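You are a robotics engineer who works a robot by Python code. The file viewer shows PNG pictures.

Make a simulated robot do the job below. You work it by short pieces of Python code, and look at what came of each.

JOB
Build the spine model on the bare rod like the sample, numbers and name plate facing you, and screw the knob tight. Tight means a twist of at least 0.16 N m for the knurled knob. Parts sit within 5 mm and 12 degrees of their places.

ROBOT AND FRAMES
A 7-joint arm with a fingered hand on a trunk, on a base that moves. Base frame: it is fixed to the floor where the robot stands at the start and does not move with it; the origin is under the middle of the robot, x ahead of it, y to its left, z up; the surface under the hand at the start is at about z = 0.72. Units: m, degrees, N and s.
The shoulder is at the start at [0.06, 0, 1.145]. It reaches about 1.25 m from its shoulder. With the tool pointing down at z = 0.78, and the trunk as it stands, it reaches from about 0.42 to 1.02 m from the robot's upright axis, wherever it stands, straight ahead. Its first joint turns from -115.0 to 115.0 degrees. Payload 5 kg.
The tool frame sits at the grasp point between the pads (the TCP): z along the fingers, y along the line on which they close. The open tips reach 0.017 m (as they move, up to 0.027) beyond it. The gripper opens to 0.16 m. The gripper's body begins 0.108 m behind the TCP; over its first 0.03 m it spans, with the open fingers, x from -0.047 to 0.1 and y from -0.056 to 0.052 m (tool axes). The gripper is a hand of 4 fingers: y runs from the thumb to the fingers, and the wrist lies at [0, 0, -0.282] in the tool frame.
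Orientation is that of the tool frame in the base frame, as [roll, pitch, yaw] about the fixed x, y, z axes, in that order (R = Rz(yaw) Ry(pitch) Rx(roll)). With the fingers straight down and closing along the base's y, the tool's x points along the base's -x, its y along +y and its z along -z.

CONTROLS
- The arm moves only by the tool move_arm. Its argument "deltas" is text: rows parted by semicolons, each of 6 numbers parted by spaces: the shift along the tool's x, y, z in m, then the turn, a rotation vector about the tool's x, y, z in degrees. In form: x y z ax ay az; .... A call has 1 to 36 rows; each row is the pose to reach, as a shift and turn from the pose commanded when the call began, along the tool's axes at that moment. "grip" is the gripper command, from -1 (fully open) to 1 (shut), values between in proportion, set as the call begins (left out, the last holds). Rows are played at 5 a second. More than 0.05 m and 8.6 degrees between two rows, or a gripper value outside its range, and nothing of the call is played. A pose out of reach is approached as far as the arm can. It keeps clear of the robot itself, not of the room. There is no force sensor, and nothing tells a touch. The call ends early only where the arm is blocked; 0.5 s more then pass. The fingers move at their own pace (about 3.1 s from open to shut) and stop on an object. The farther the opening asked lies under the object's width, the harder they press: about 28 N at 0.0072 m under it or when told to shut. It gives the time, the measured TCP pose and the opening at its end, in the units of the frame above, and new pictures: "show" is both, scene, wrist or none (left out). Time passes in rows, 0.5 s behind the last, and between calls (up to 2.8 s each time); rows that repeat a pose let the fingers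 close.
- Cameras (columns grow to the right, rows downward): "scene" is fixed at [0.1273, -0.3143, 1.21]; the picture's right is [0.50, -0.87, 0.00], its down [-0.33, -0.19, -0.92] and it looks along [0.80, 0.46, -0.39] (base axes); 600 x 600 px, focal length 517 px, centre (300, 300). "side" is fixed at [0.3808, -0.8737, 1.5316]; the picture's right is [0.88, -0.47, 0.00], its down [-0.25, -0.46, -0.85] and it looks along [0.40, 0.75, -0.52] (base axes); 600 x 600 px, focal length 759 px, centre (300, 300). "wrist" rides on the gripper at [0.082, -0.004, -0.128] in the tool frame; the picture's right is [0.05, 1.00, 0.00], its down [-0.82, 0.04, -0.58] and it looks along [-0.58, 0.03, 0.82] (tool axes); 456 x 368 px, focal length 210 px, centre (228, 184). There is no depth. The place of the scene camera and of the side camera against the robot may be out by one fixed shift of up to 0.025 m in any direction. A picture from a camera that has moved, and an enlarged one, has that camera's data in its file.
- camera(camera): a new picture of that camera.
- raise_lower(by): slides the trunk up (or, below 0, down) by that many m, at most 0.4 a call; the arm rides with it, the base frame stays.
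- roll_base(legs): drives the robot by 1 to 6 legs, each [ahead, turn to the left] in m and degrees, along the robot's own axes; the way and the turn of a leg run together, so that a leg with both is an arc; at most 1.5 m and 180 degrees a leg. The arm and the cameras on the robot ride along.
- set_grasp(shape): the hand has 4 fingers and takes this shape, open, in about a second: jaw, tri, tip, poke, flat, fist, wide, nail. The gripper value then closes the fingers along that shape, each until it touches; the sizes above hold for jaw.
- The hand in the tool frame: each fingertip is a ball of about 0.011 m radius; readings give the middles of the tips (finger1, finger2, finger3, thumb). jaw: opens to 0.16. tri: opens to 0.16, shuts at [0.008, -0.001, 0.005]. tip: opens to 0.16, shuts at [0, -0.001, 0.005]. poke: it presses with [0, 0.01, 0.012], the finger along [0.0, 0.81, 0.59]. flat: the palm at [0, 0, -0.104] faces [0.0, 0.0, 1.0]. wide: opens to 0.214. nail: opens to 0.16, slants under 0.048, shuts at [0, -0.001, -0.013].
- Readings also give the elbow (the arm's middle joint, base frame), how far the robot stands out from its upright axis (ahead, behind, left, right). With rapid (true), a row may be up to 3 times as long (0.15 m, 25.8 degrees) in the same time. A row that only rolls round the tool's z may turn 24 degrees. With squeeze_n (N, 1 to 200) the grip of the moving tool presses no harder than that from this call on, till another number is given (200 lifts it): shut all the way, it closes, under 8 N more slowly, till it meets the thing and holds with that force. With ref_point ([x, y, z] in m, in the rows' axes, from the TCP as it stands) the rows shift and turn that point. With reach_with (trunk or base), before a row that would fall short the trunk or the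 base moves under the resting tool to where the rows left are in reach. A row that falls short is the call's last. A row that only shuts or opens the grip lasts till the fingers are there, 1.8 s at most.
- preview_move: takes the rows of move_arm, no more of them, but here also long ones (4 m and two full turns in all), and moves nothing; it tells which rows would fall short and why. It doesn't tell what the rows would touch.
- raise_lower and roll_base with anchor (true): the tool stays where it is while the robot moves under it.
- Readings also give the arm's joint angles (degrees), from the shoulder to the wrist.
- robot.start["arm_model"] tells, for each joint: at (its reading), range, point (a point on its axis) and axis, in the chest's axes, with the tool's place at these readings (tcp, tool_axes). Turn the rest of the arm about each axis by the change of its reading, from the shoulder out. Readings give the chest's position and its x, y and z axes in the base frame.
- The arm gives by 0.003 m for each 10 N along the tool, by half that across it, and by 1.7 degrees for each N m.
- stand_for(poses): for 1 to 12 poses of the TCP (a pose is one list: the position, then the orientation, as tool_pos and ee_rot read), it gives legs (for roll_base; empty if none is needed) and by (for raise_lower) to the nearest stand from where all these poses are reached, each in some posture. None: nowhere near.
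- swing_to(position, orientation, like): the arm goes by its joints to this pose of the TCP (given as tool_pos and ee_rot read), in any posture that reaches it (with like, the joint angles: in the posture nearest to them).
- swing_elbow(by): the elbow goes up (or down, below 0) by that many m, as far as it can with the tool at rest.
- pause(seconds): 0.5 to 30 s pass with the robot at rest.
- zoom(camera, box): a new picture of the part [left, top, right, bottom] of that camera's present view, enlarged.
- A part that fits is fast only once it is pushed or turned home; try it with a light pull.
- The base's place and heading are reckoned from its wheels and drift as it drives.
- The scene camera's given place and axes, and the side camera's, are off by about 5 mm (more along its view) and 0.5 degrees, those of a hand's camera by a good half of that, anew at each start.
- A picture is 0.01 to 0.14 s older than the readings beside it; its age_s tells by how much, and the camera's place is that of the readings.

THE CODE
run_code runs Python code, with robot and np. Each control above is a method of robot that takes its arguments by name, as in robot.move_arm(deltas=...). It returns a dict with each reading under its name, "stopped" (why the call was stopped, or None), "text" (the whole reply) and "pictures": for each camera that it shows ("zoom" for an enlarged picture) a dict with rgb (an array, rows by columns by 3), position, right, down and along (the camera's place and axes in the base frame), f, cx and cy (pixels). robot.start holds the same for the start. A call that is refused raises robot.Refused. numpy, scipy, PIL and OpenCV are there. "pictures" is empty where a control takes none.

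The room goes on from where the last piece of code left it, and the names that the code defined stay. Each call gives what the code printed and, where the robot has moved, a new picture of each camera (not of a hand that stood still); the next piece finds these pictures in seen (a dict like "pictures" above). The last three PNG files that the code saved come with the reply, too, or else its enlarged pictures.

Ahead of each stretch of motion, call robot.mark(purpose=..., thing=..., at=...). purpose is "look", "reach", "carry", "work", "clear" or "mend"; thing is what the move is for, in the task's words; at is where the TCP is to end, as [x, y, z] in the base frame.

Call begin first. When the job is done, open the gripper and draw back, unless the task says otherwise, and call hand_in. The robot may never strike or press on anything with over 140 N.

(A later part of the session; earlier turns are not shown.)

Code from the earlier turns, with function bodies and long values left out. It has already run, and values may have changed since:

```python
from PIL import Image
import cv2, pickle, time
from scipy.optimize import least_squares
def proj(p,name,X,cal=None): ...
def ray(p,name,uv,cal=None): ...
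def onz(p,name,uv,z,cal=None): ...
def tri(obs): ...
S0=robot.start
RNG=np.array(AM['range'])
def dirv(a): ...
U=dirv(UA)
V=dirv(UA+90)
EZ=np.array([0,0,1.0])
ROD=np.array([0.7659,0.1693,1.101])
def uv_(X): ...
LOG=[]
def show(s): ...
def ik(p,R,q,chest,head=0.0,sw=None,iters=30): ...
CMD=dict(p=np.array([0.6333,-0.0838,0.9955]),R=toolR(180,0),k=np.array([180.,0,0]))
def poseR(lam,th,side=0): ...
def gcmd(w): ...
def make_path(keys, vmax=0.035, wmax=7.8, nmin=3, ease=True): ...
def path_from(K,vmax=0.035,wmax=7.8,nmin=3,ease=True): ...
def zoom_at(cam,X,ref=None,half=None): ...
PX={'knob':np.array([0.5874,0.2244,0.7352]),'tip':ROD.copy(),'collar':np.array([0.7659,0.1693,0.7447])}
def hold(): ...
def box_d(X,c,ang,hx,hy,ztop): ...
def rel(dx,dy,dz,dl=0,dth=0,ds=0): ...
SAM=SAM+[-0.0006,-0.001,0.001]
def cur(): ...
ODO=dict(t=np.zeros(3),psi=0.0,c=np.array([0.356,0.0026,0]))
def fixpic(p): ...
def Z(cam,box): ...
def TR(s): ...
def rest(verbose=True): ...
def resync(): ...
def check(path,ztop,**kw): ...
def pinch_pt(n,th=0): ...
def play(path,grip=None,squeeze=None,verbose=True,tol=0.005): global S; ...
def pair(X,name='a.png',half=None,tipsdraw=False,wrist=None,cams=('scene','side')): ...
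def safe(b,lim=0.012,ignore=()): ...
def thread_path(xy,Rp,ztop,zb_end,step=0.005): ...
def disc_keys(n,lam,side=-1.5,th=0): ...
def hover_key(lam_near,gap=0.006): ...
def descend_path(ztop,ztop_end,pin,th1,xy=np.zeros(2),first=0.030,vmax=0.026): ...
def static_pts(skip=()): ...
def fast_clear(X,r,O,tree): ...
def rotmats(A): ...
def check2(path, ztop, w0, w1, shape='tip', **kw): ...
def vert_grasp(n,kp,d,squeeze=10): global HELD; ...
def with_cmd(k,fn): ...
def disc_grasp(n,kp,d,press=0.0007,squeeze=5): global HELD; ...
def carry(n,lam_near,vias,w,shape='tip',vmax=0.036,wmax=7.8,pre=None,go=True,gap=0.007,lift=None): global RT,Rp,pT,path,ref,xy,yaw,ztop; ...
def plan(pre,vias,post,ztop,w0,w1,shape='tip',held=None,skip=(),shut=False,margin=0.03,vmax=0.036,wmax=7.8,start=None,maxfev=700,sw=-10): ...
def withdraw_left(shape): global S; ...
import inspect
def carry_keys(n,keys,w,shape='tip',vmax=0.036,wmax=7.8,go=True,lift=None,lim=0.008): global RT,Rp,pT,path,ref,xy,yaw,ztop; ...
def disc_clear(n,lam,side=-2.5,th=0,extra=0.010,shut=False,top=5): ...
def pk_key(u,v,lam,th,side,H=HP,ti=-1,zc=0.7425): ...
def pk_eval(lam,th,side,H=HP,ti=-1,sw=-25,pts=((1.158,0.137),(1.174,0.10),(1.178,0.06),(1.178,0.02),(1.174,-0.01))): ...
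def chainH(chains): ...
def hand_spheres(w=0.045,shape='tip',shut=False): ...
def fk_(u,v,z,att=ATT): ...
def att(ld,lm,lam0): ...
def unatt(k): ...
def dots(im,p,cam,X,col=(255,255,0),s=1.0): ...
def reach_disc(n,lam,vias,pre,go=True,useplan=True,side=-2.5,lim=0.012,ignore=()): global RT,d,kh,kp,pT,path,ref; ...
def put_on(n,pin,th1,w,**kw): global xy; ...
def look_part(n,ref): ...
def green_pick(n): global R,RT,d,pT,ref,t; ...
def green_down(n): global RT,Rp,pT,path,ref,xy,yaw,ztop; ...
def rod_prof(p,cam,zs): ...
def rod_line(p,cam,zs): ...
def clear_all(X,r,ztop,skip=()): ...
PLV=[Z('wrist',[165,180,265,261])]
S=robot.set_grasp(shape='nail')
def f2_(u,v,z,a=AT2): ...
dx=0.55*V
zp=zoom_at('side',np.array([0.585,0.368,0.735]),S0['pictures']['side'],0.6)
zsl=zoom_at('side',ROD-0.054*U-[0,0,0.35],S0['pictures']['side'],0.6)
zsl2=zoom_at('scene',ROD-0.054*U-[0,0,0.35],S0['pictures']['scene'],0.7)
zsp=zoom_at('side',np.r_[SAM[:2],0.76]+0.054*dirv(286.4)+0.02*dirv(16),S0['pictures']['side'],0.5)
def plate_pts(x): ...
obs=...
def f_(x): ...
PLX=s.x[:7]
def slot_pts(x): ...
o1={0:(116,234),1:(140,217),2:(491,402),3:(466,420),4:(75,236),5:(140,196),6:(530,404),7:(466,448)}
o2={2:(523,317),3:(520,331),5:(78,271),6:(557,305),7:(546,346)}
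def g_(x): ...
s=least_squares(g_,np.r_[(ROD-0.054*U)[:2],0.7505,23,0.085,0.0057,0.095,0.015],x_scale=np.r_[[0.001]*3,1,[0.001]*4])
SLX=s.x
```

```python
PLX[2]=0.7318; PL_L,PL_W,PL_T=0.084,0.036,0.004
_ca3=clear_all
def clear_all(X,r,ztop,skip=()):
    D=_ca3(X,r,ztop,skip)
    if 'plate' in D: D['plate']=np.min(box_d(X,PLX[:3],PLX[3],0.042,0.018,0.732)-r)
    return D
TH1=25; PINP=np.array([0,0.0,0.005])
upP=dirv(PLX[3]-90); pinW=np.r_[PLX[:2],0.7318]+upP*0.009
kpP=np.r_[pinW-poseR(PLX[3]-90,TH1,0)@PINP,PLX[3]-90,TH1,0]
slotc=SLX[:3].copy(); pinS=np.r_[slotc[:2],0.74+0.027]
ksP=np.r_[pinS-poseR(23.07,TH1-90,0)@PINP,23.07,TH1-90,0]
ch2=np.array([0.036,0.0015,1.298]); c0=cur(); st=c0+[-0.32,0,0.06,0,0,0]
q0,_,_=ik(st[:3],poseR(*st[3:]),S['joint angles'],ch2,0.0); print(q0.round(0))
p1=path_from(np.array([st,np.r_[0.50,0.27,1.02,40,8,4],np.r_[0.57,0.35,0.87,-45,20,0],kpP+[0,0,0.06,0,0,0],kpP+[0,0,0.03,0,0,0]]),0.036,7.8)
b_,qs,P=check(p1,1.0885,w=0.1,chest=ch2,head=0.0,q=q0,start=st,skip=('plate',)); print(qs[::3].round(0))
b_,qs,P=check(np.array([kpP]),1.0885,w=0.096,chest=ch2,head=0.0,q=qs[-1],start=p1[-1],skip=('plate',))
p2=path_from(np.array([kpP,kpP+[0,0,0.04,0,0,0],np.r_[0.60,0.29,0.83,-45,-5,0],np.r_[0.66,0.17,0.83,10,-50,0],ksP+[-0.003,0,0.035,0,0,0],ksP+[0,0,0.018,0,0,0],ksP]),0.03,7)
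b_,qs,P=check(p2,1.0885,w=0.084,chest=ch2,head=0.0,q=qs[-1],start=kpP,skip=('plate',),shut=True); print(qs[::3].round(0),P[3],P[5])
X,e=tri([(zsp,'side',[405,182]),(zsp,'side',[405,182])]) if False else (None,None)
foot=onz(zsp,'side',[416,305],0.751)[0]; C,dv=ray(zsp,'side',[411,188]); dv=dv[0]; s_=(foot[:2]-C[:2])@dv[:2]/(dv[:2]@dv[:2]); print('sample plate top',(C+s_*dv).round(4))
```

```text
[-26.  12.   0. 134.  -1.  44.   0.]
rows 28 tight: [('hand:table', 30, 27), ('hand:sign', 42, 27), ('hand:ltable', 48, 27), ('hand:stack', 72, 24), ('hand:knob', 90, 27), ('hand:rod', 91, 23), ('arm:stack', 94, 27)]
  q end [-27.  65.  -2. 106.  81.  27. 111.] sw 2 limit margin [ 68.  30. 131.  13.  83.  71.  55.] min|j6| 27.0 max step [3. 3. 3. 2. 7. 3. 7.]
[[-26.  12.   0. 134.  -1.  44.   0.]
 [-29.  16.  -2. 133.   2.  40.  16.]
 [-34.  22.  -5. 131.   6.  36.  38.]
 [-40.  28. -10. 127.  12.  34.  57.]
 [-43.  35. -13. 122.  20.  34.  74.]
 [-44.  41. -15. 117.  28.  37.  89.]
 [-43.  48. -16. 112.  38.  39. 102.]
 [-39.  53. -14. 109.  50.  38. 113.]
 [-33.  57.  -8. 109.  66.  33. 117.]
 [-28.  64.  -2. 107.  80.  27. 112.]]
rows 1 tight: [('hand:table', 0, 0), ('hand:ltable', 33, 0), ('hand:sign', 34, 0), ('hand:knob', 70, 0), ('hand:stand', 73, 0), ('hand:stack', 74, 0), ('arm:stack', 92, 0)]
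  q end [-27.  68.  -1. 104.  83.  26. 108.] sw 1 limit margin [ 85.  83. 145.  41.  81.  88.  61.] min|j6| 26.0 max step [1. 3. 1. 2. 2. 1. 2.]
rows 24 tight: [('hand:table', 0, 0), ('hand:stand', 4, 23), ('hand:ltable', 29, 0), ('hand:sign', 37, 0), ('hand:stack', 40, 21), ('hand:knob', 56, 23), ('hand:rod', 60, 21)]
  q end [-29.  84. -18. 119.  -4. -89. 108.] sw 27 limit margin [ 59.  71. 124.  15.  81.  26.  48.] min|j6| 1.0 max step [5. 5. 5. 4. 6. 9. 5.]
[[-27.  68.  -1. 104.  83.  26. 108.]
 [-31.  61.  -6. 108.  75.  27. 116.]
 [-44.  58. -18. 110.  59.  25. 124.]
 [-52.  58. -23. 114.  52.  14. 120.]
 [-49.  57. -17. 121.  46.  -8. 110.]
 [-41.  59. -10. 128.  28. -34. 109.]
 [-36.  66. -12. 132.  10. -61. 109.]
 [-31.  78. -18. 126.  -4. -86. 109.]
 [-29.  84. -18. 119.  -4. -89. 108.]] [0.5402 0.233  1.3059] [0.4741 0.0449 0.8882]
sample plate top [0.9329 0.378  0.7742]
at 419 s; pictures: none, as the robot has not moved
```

```python
k1=rel(0,0,65,0,0,-4)
robot.mark(purpose='clear',thing='green disc',at=[float(v) for v in k1[:3]])
play(hold(),grip=gcmd(0.038))
play(make_path([rel(0,0,15),k1],vmax=0.03)); S=robot.set_grasp(shape='tip'); LOG.append(S)
robot.mark(purpose='reach',thing='name plate',at=[float(v) for v in kpP[:3]])
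S=robot.roll_base(legs=[[-0.32,0]]); LOG.append({k:v for k,v in S.items() if k!='pictures'}); show(S)
resync()
pair(np.r_[ROD[:2],1.085],half=0.5,name='b.png')
```

```text
t 421.0 rows 1 open 0.0378 err [ 1.8 -0.2  0.8] [ 0.2  0.2 -0.3] q [-25.4, 18.8, 0.1, 135.4, -0.4, 36.2, -0.3] sw 0 chest z 1.2982
t 422.7 rows 5 open 0.0378 err [ 0.3  0.1 -0.5] [ 0.2 -0.2 -0.3] q [-25.4, 9.3, 0.3, 136.2, -0.6, 40.5, 0.1] sw 0 chest z 1.2982
t 426.0 pos [0.4435, 0.1643, 1.1466] rot [-173.9, 0.2, 115.9] open 0.1601 stopped None
 q [-25.3, 9.3, 0.2, 136.1, -0.6, 40.6, 0.0] elbow [0.202, 0.05, 1.7849] chest [0.0301, -0.0006, 1.297] base [0.0284, -0.0013, -0.0]
 tips [[0.0296, 0.125, -0.0147], [-0.0001, 0.09, 0.007], [-0.0298, 0.1249, -0.0149], [0.0001, -0.0929, 0.0038]]
CMD [0.4426 0.1639 1.1469] [115.7893   0.2593   6.1164]
at 426 s; pictures: scene, wrist, side, b.png
```

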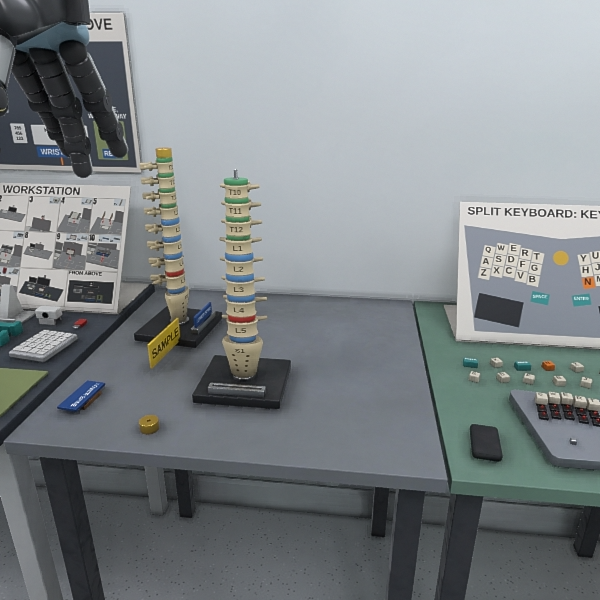

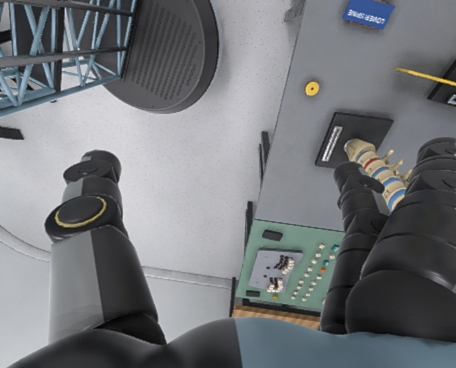

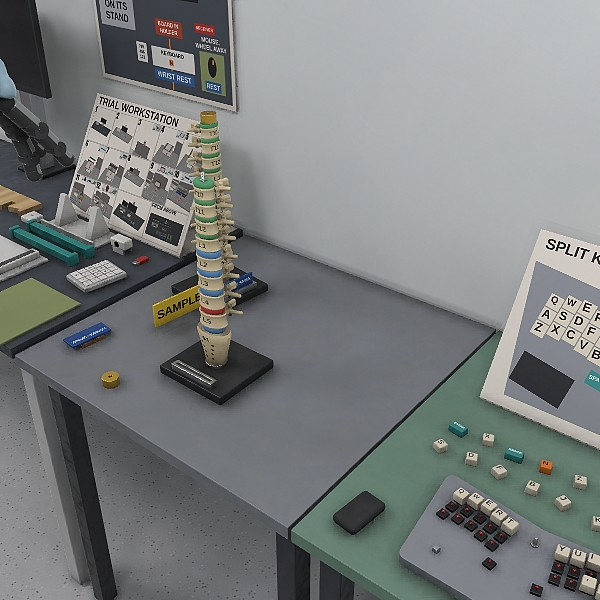

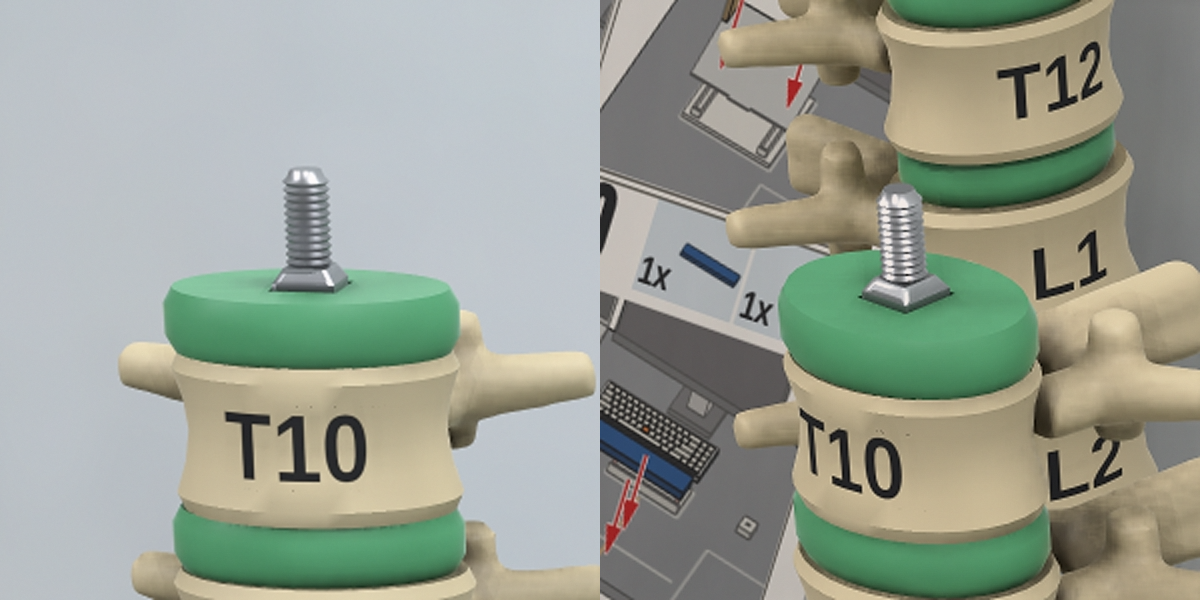

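```python
pT,RT,ref=rest(); zw1=zoom_at('wrist',slotc,ref); zw2=zoom_at('wrist',PX['knob'],ref)
i1=cv2.resize(zw1['rgb'],None,fx=1.63,fy=1.63,interpolation=cv2.INTER_CUBIC); dots(i1,zw1,'wrist',np.array(slot_pts(SLX)),s=1.63,col=(255,0,0))
i2=cv2.resize(zw2['rgb'],None,fx=1.63,fy=1.63,interpolation=cv2.INTER_CUBIC); dots(i2,zw2,'wrist',PX['knob'],s=1.63,col=(255,0,0))
zp2=zoom_at('scene',PLX[:3],S0['pictures']['scene'],0.7); i3=zp2['rgb'].copy(); dots(i3,zp2,'scene',np.array(list(plate_pts(PLX).values())),col=(255,0,0))
Image.fromarray(np.hstack([i1[:600],i2[:600],i3])).save('a.png'); print(i1.shape,proj(zw1,'wrist',np.array(slot_pts(SLX)))*1.63,proj(zw2,'wrist',PX['knob'])*1.63,ODO)
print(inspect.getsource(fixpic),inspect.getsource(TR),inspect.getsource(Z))
```

```text
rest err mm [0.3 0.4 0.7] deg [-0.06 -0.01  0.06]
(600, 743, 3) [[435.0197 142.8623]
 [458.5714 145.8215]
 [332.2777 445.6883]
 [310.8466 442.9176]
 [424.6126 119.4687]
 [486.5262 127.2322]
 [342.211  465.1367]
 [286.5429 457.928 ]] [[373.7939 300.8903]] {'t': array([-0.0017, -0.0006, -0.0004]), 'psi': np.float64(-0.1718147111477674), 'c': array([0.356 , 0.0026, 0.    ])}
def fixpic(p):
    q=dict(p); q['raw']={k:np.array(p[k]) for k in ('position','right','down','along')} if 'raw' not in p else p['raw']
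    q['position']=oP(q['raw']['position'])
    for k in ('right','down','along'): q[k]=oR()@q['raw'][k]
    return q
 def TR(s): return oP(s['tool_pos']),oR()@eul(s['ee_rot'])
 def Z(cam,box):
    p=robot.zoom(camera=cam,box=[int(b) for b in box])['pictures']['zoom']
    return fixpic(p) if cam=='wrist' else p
at 426 s; pictures: none, as the robot has not moved
```

```python
import os
Image.fromarray(np.hstack([i1[:600],i2[:600],i3])).save('c.png'); print(os.getcwd(),os.path.getsize('c.png'))
```

```text
/workdir/runs/start0 1090678
at 426 s; pictures: none, as the robot has not moved
```

View /workdir/runs/start0/c.png

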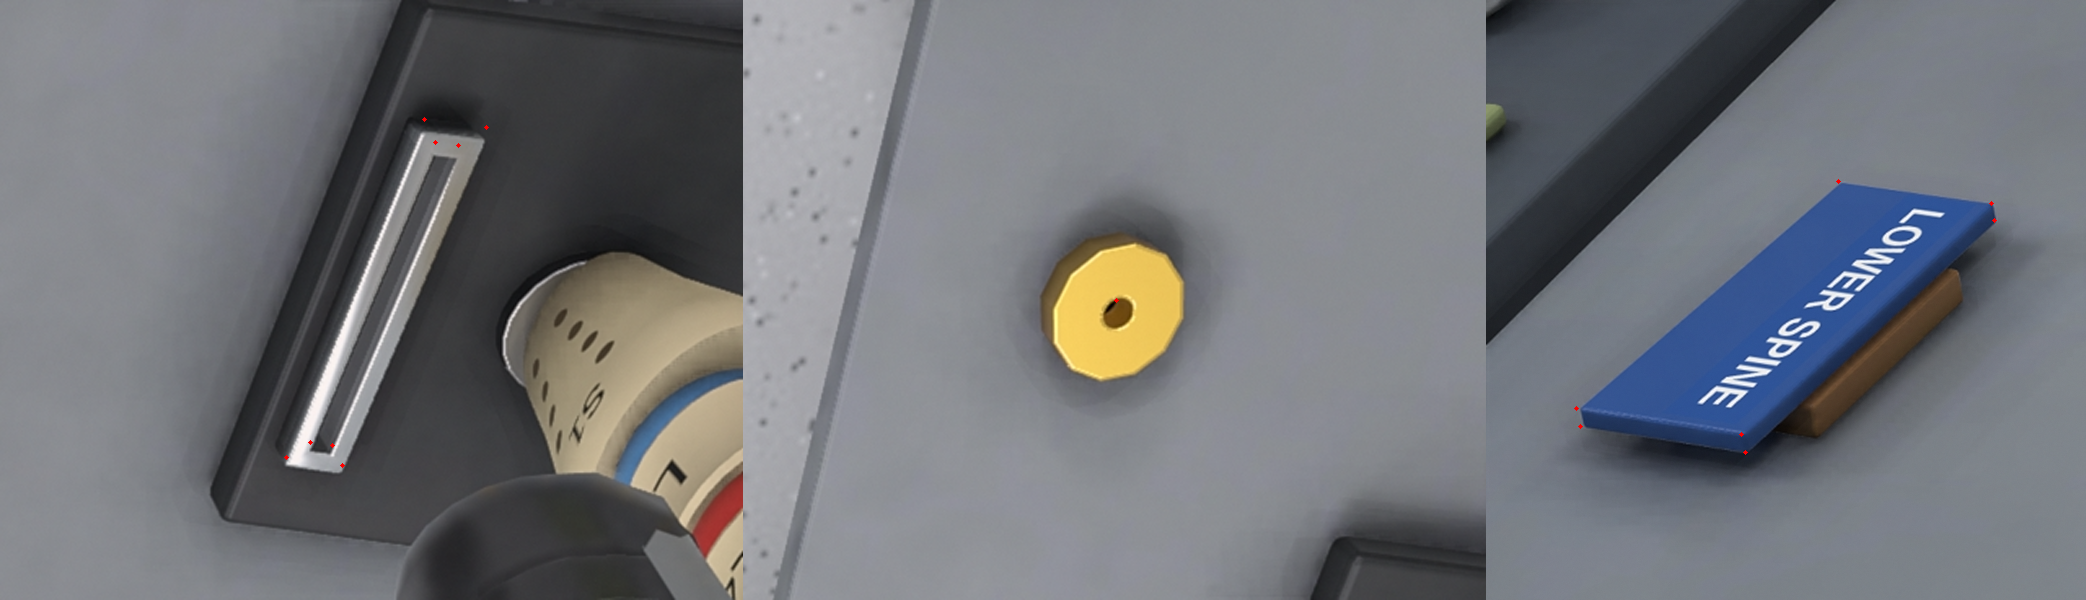

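```python
ob=[(zw1,np.array(slot_pts(SLX))[:4],np.array([(434,156),(456,158),(333,454),(310,451)])/1.63),(zw2,PX['knob'][None],np.array([(375,313)])/1.63)]
t0=ODO['t'].copy()
def h_(x):
    ODO['t']=t0+np.r_[x,0]; return np.concatenate([(proj(fixpic(p_),'wrist',X)-uv).ravel()*(2 if len(X)==1 else 1) for p_,X,uv in ob])
s=least_squares(h_,np.zeros(2),x_scale=0.001); h_(s.x); print(s.x*1000,s.fun.round(1),ODO); resync()
khP=kpP+[0,0,0.032,0,0,0]
path=make_path([np.r_[0.50,0.265,1.02,40,8,4],np.r_[0.57,0.35,0.87,-45,20,0],kpP+[0,0,0.062,0,0,0],khP],0.036,7.8)
b_,qs,P=check2(path,1.0885,0.16,0.098,skip=('plate',))
if safe(b_,0.02):
    robot.mark(purpose='reach',thing='name plate',at=[float(v) for v in kpP[:3]])
    play(path,grip=gcmd(0.098),squeeze=8); pT,RT,ref=rest(); print(S['fingertips'])
    zw=Z('wrist',[140,100,320,245]); i1=cv2.resize(zw['rgb'],None,fx=2,fy=2,interpolation=cv2.INTER_CUBIC); dots(i1,zw,'wrist',np.array(list(plate_pts(PLX).values())),s=2,col=(255,0,0))
    print({k:(proj(zw,'wrist',v)[0]*2).round(0) for k,v in plate_pts(PLX).items()})
    Image.fromarray(i1).save('a.png')
```

```text
[-1.9637  2.067 ] [ 0.4 -1.5  1.4 -0.9 -0.4  0.4  0.6  0.6 -0.9  0.7] {'t': array([-0.0036,  0.0015, -0.0004]), 'psi': np.float64(-0.1718147111477674), 'c': array([0.356 , 0.0026, 0.    ])}
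CMD [0.4406 0.1659 1.1469] [115.7893   0.2593   6.1164]
rows 28 tight: [('hand:table', 32, 27), ('hand:sign', 43, 27), ('hand:ltable', 50, 27), ('hand:stack', 72, 24), ('hand:rod', 91, 23), ('hand:knob', 92, 27)]
  q end [-27.  65.  -2. 105.  78.  27. 113.] sw 2 margin [ 70.  27. 132.  11.  86.  74.  53.] max step [3. 3. 3. 2. 7. 3. 8.]
t 432.0 rows 28 open 0.099 err [ 1.5  0.5 -1.9] [-0.4 -0.1  0.1] q [-27.3, 64.8, -1.7, 104.9, 77.7, 26.6, 113.9] sw 2 chest z 1.2947
rest err mm [ 0.6  2.1 -0.4] deg [-0.21 -0.25  0.25]
[[0.0296, 0.125, -0.0147], [-0.0001, 0.0603, 0.0061], [-0.0298, 0.1249, -0.0149], [-0.0001, -0.0622, 0.0044]]
{'TL': array([188., 143.]), 'TR': array([737., 169.]), 'BR': array([681., 307.]), 'BL': array([219., 287.]), 'TLl': array([192., 123.]), 'TRl': array([734., 150.]), 'BRl': array([678., 289.])}
at 432 s; pictures: scene, wrist, side, a.png
```

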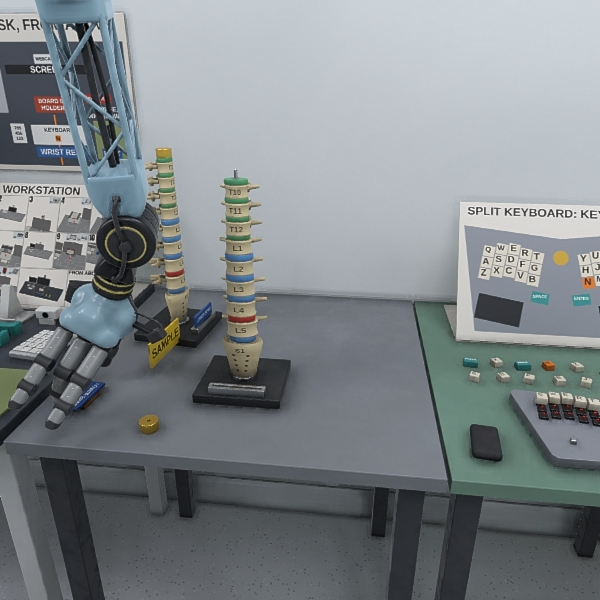

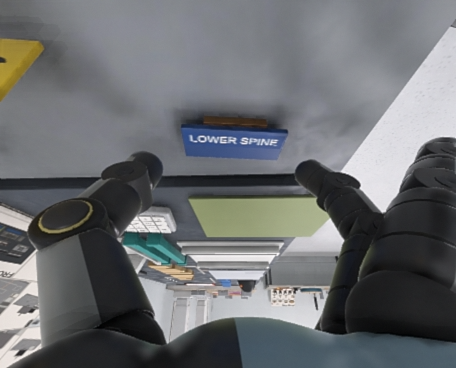

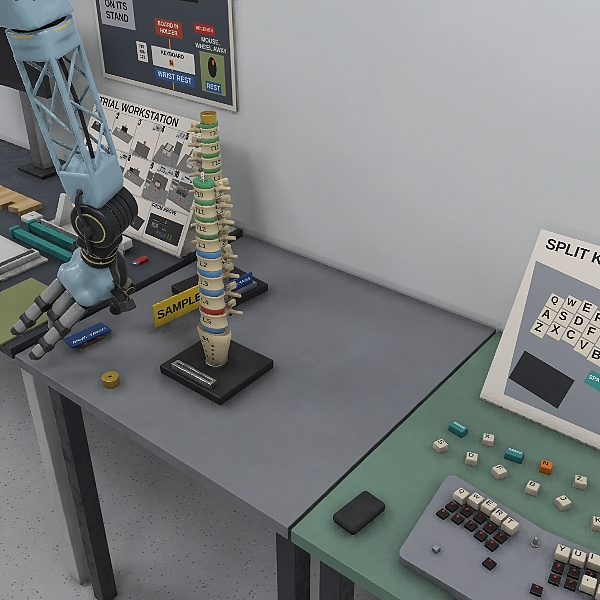

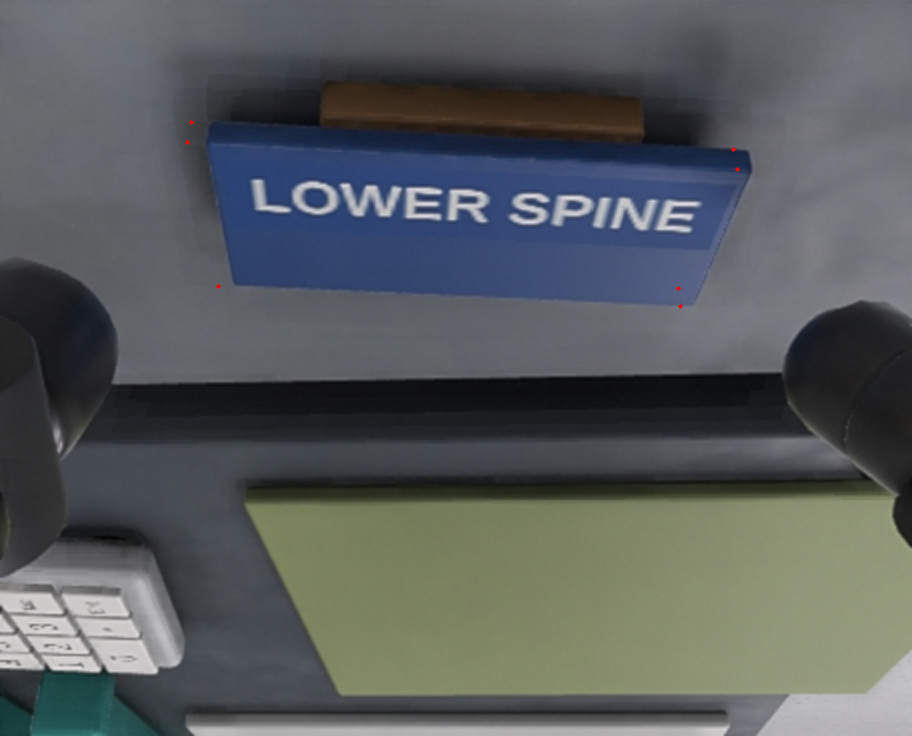

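```python
ys=CMD['R'][:,1]; kg=kpP+np.r_[ys*0.003+[0,0,-0.0012],0,0,0]
play(make_path([kg+[0,0,0.012,0,0,0],kg],vmax=0.012)); print(S['fingertips'])
play(hold(),grip=1,squeeze=8); pT,RT,ref=rest(); print(S['opening'],S['fingertips'])
def plate_local():
    L,Wd,T=0.0836,0.0356,0.004   # x reading direction, y text top, z face normal; origin in the middle of the face
    return dict(TL=(-L/2,Wd/2,0),TR=(L/2,Wd/2,0),BR=(L/2,-Wd/2,0),BL=(-L/2,-Wd/2,0),TLl=(-L/2,Wd/2,-T),TRl=(L/2,Wd/2,-T),BRl=(L/2,-Wd/2,-T),BLl=(-L/2,-Wd/2,-T))
PLL=np.array(list(plate_local().values()))
Rpl=np.stack([dirv(PLX[3]+180),dirv(PLX[3]-90),EZ],1); cpl=PLX[:3]+ys*0.0025
HP_=dict(t=RT.T@(cpl-pT),R=RT.T@Rpl); print(HP_['t']*1000)
def plate_view(name='a.png'):
    zw=Z('wrist',[150,130,310,259]); i1=cv2.resize(zw['rgb'],None,fx=2,fy=2,interpolation=cv2.INTER_CUBIC); X=pT+(HP_['t']+PLL@HP_['R'].T)@RT.T
    dots(i1,zw,'wrist',X,s=2,col=(255,0,0)); Image.fromarray(i1).save(name); print((proj(zw,'wrist',X)*2).round(0).tolist()); return zw
zw=plate_view()
pair(PLX[:3],half=0.8,name='b.png')
```

```text
t 433.2 rows 5 open 0.0986 err [0.9 0.1 3.8] [-0.2  0.  -0.1] q [-26.1, 68.0, -0.4, 103.2, 79.4, 25.4, 111.2] sw 0 chest z 1.2949
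[[0.0296, 0.125, -0.0147], [-0.0001, 0.0603, 0.0061], [-0.0298, 0.1249, -0.0149], [-0.0001, -0.0622, 0.0044]]
t 433.5 rows 1 open 0.0978 err [0.9 0.2 3.7] [-0.2  0.  -0.1] q [-26.0, 67.9, -0.3, 103.3, 79.6, 25.3, 111.0] sw 0 chest z 1.2948
rest err mm [0.9 1.7 4.3] deg [-0.08 -0.13  0.02]
0.0978 [[0.0296, 0.125, -0.0147], [-0.0001, 0.0603, 0.0061], [-0.0298, 0.1249, -0.0149], [-0.0001, -0.0622, 0.0044]]
[-5.6738  0.8595 11.0358]
[[121.0, 164.0], [795.0, 191.0], [724.0, 328.0], [166.0, 308.0], [126.0, 138.0], [791.0, 165.0], [721.0, 305.0], [169.0, 285.0]]
at 434 s; pictures: scene, wrist, side, a.png, b.png
```

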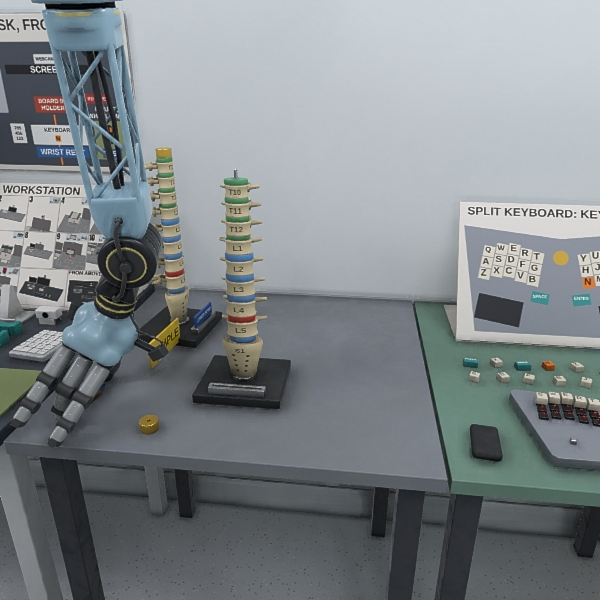

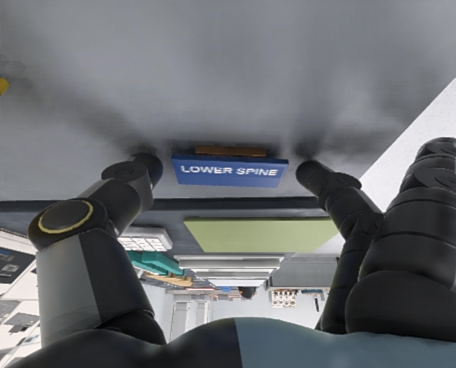

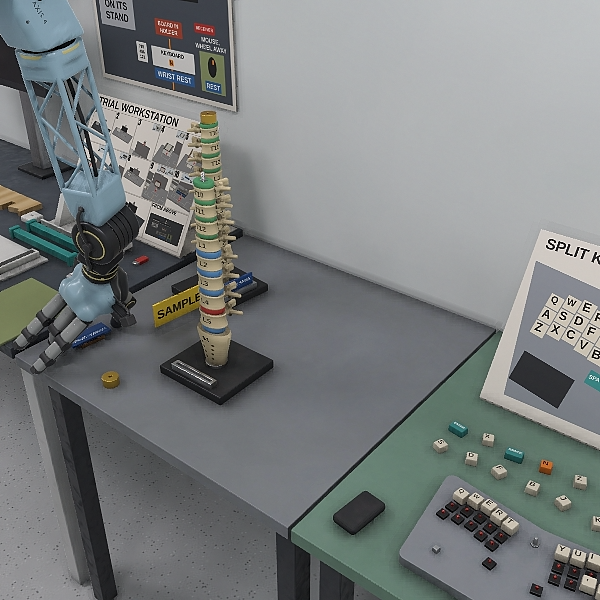

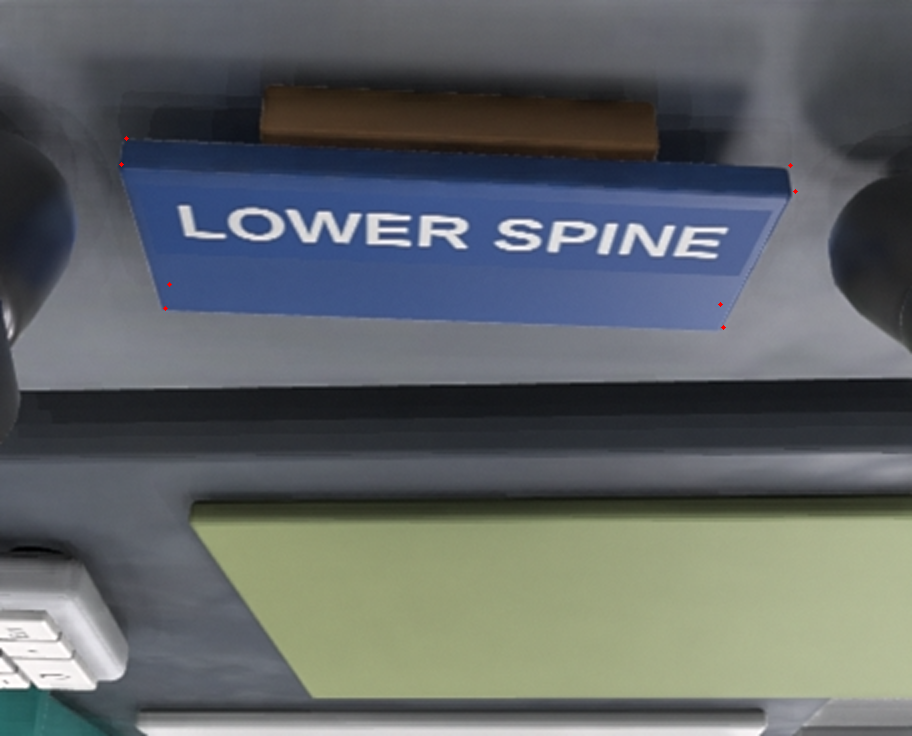

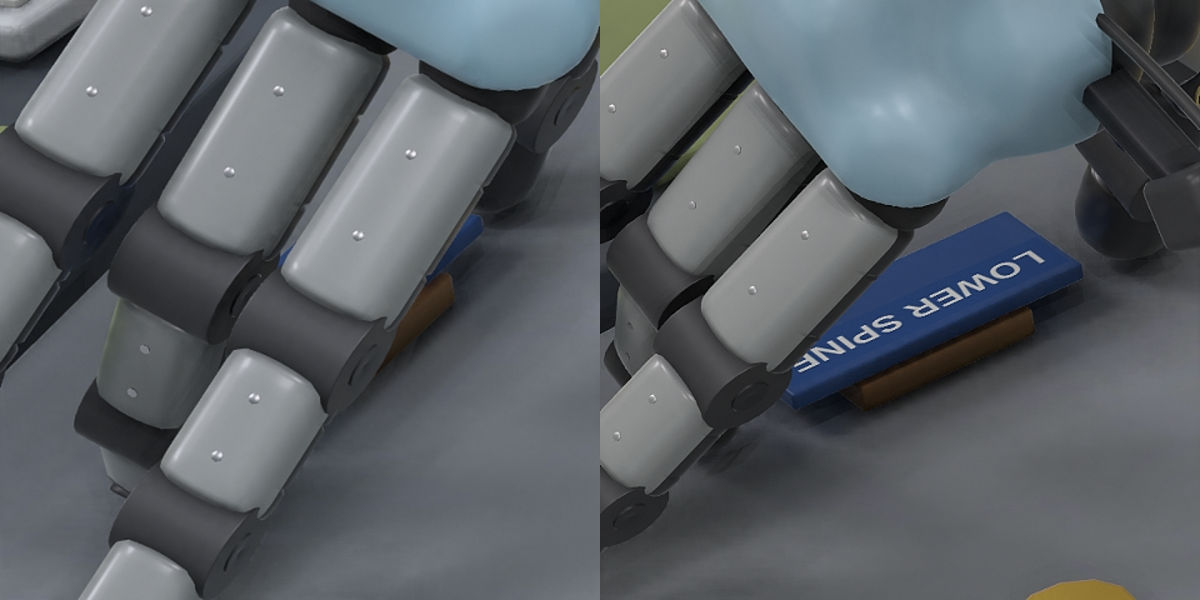

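```python
lamP=PLX[3]-90
def pk(pt,th,lam=lamP,side=0): return np.r_[np.array(pt)-poseR(lam,th,side)@PINP,lam,th,side]
cP=np.r_[PLX[:2],0]+ys*0.003*[1,1,0]+upP*0.001
kg=pk(cP+[0,0,0.7322],0)
robot.mark(purpose='reach',thing='name plate',at=[float(v) for v in kg[:3]])
path=np.array([pk(cP+upP*0.007+[0,0,0.737],22),pk(cP+upP*0.005+[0,0,0.739],15),pk(cP+upP*0.002+[0,0,0.739],7.5),pk(cP+[0,0,0.737],1.5),pk(cP+[0,0,0.734],0),kg])
b_,qs,P=check(path,1.0885,w=0.096,skip=('plate',))
play(path,grip=gcmd(0.094),squeeze=5); pT,RT,ref=rest(); print(S['opening'],S['fingertips'],(pT+np.array(S['fingertips'])@RT.T)[:,2])
HP_=dict(t=RT.T@(cpl-pT),R=RT.T@Rpl); zw=plate_view()
pair(PLX[:3],half=0.8,name='b.png')
```

```text
rows 6 tight: [('hand:table', 0, 5), ('hand:ltable', 12, 5), ('hand:sign', 38, 0), ('hand:knob', 74, 0), ('hand:stand', 80, 0), ('hand:stack', 81, 0), ('arm:stack', 100, 0)]
  q end [-56.  70. -23. 100.  63.  24. 150.] sw 23 limit margin [ 56.  84. 124.  43.  84.  90.  22.] min|j6| 21.0 max step [10.  2.  8.  1.  6.  2. 13.]
t 435.2 rows 6 open 0.0932 err [1.7 0.  0.8] [-0.1  0.2 -0.2] q [-55.7, 69.6, -22.8, 100.4, 62.4, 24.2, 150.0] sw 23 chest z 1.2947
rest err mm [0.8 0.6 0.7] deg [ 0.05 -0.08 -0.1 ]
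0.0932 [[0.0299, 0.121, -0.0115], [0.0003, 0.0572, 0.0065], [-0.0298, 0.1249, -0.0149], [0.0006, -0.0603, 0.0038]] [0.7492 0.7313 0.7526 0.7342]
[[116.0, 106.0], [798.0, 133.0], [743.0, 360.0], [145.0, 341.0], [123.0, 92.0], [791.0, 118.0], [737.0, 343.0], [151.0, 324.0]]
at 435 s; pictures: scene, wrist, side, a.png, b.png
```

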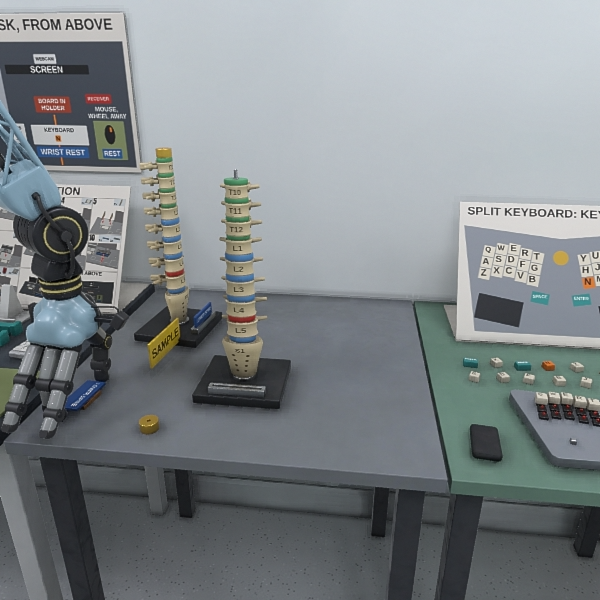

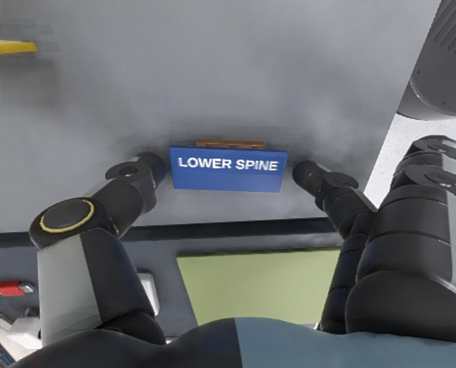

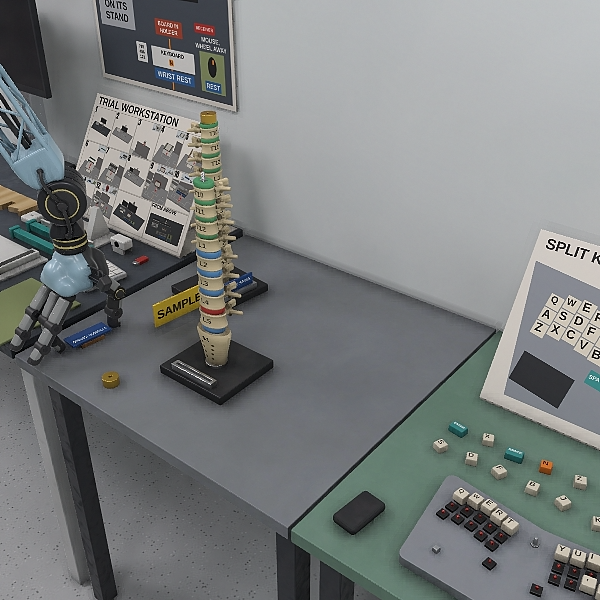

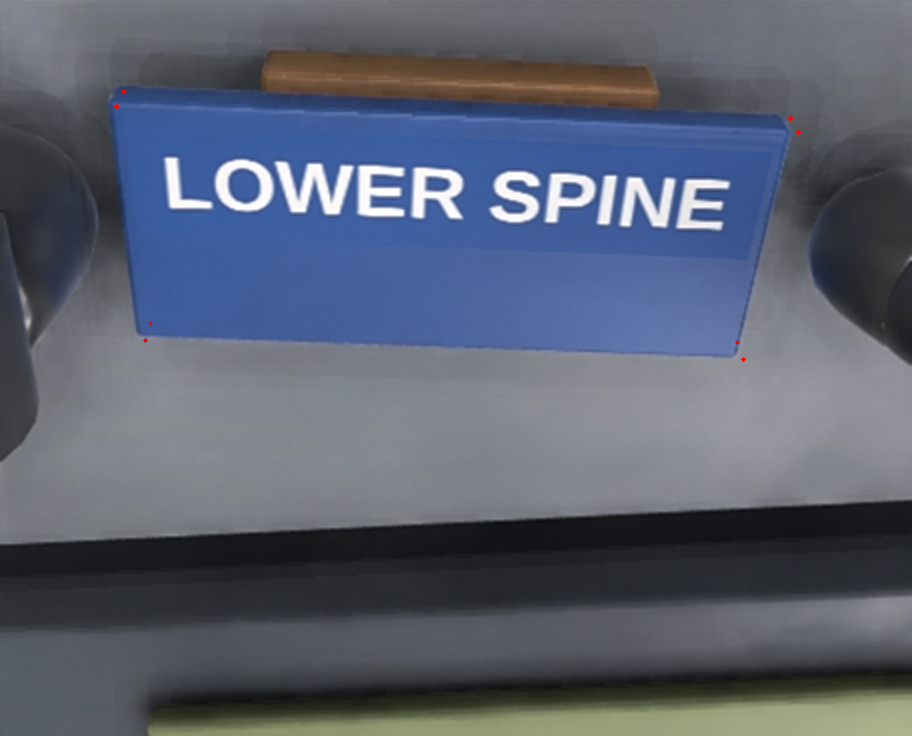

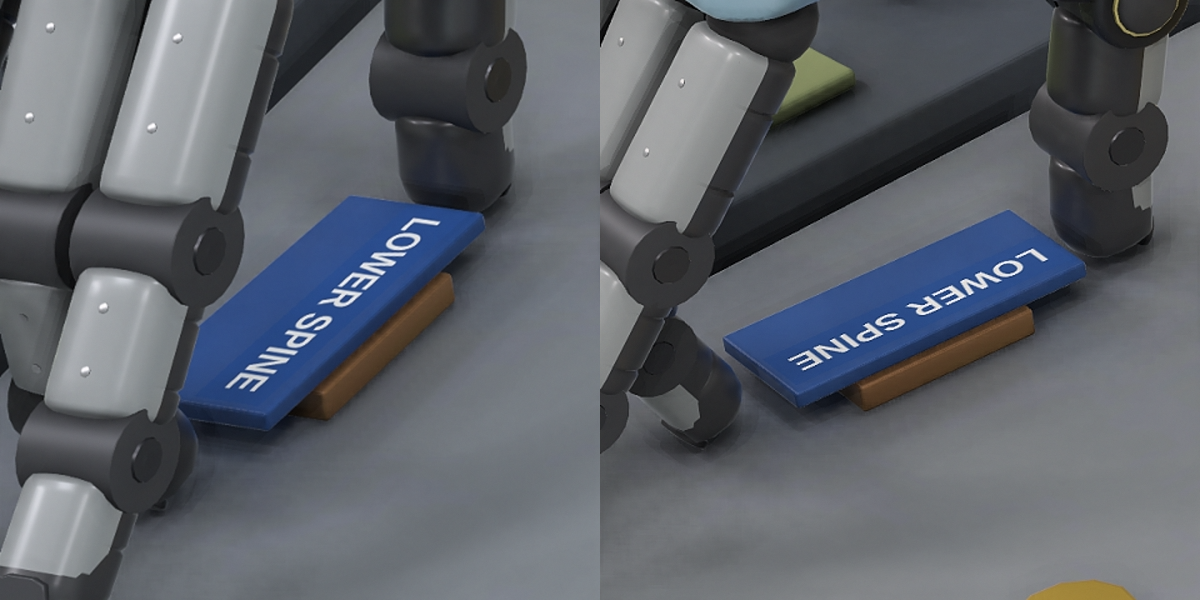

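```python
print(CMD, cur())
print(S['text'])
```

```text
{'p': array([0.5827, 0.3779, 0.7372]), 'R': array([[ 0.2912, -0.9567,  0.    ],
       [-0.9567, -0.2912,  0.    ],
       [ 0.    ,  0.    , -1.    ]]), 'k': array([-73.0681,   0.    ,   0.    ])} [  0.5827   0.3779   0.7372 -73.0681   0.       0.    ]
time: 435.2
tool_pos: [0.587, 0.3771, 0.7384]
ee_rot: [179.8, 0.0, -73.1]
opening: 0.0932
shape: tip
fingertips: [[0.0299, 0.121, -0.0115], [0.0003, 0.0572, 0.0065], [-0.0298, 0.1249, -0.0149], [0.0006, -0.0603, 0.0038]]
joint angles: [-55.7, 69.6, -22.8, 100.4, 62.4, 24.2, 150.0]
elbow: [0.3773, 0.3876, 1.4325]
joints allow a turn about the tool's z of: [30.0, -360.0]
trunk travel left (down, up): [-0.652, 0.338]
robot x, y, heading: [0.0288, -0.0013, -0.0]
stands out: [0.651, 0.31, 0.481, 0.35]
chest position: [0.0307, -0.0013, 1.2947]
chest axes: [[1.0, -0.0021, -0.0002], [0.0021, 1.0, -0.0002], [0.0002, 0.0002, 1.0]]
at 435 s; pictures: none, as the robot has not moved
```

```python
print('cP',cP,'cpl',cpl,'upP',upP,'ys',ys,'ksP',ksP,'kpP',kpP,'HP_',HP_,'PLX',PLX,'SLX',SLX)
pT,RT,ref=rest()
zz=pair(cpl,'a.png',half=1.3,wrist=[120,100,336,274])
Image.fromarray(np.hstack([robot.camera(camera='scene')['pictures']['scene']['rgb'],robot.camera(camera='side')['pictures']['side']['rgb']])).save('b.png')
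```

```text
cP [0.5827 0.3779 0.    ] cpl [0.5829 0.379  0.7318] upP [ 0.2912 -0.9567  0.    ] ys [-0.9567 -0.2912  0.    ] ksP [  0.7091   0.145    0.7691  23.07   -65.       0.    ] kpP [  0.5886   0.3691   0.7363 -73.0681  25.       0.    ] HP_ {'t': array([-0.0006,  0.0005,  0.0061]), 'R': array([[ 0.0018,  1.    , -0.0004],
       [ 1.    , -0.0018, -0.0015],
       [-0.0015, -0.0004, -1.    ]])} PLX [ 0.5853  0.3797  0.7318 16.9319  0.0838  0.0356  0.0041] SLX [ 0.7133  0.1467  0.7511 23.2441  0.0856  0.0059  0.0964  0.0153]
rest err mm [0.8 0.6 0.7] deg [ 0.05 -0.08 -0.1 ]
at 435 s; pictures: a.png, b.png
```

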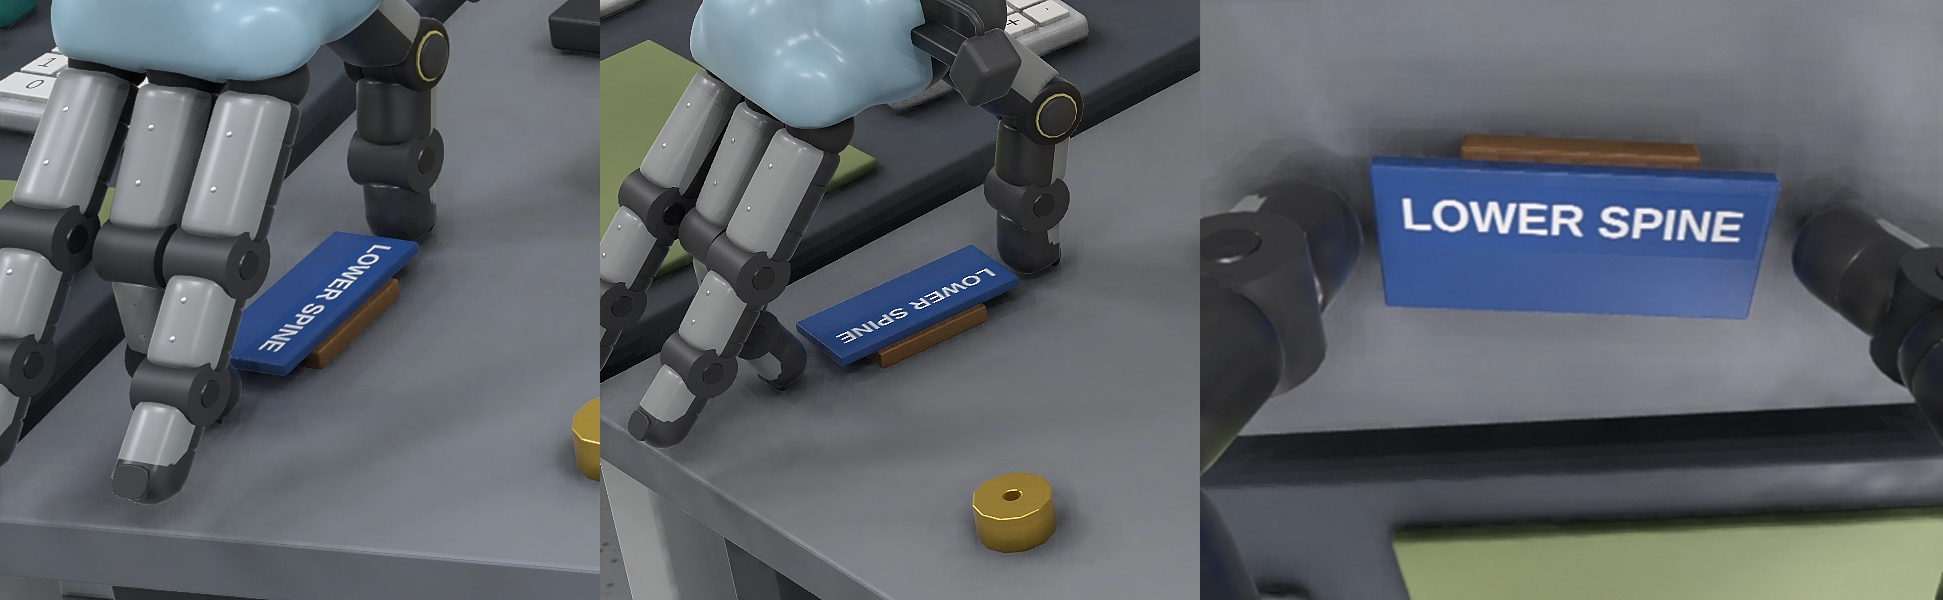

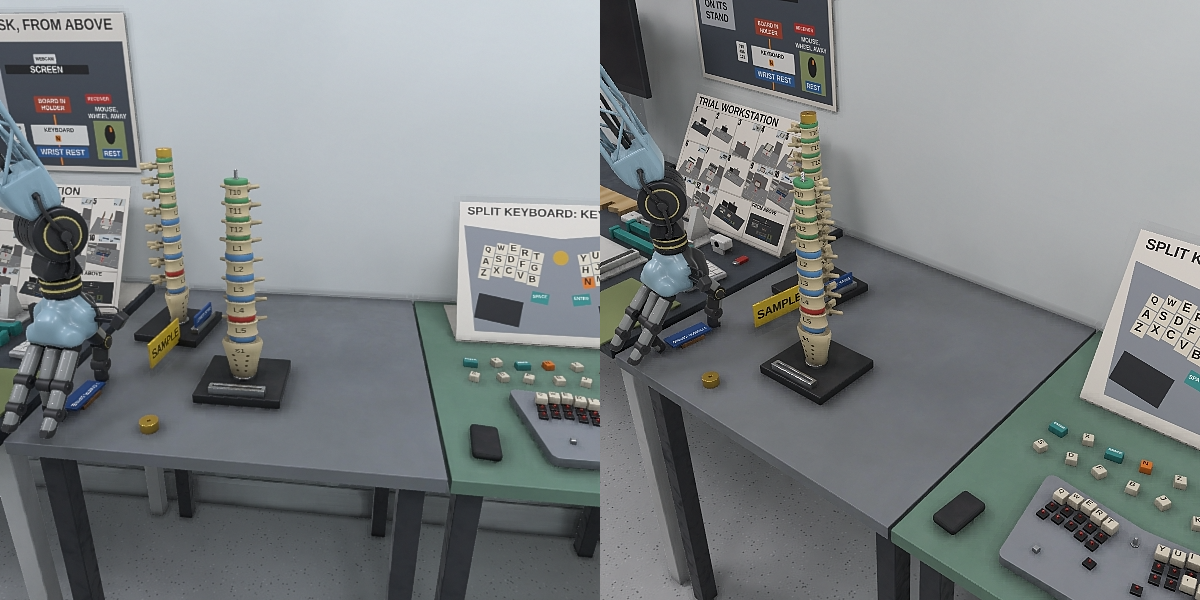

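```python
robot.mark(purpose='reach',thing='name plate',at=CMD['p'].round(4).tolist())
play(np.vstack([hold()]*2),grip=gcmd(0.074),squeeze=5)
print(S['fingertips'])
pT,RT,ref=rest()
zz=pair(cpl,'a.png',half=1.0,wrist=[120,100,336,274])
plate_view('b.png');
```

```text
t 436.5 rows 2 open 0.0802 err [-0.4 -0.7 -0.5] [-0.2  0.3 -0.1] q [-55.8, 69.6, -22.9, 100.3, 62.3, 24.4, 150.2] sw 24 chest z 1.2947
[[0.0304, 0.1117, -0.0039], [0.0007, 0.0519, 0.0064], [-0.0301, 0.1157, -0.0069], [0.0004, -0.0523, 0.0046]]
rest err mm [0.9 1.4 1.3] deg [-0.12  0.16 -0.14]
[[116.0, 106.0], [798.0, 133.0], [743.0, 360.0], [145.0, 341.0], [123.0, 92.0], [791.0, 118.0], [737.0, 343.0], [151.0, 324.0]]
at 436 s; pictures: scene, wrist, side, a.png, b.png
```

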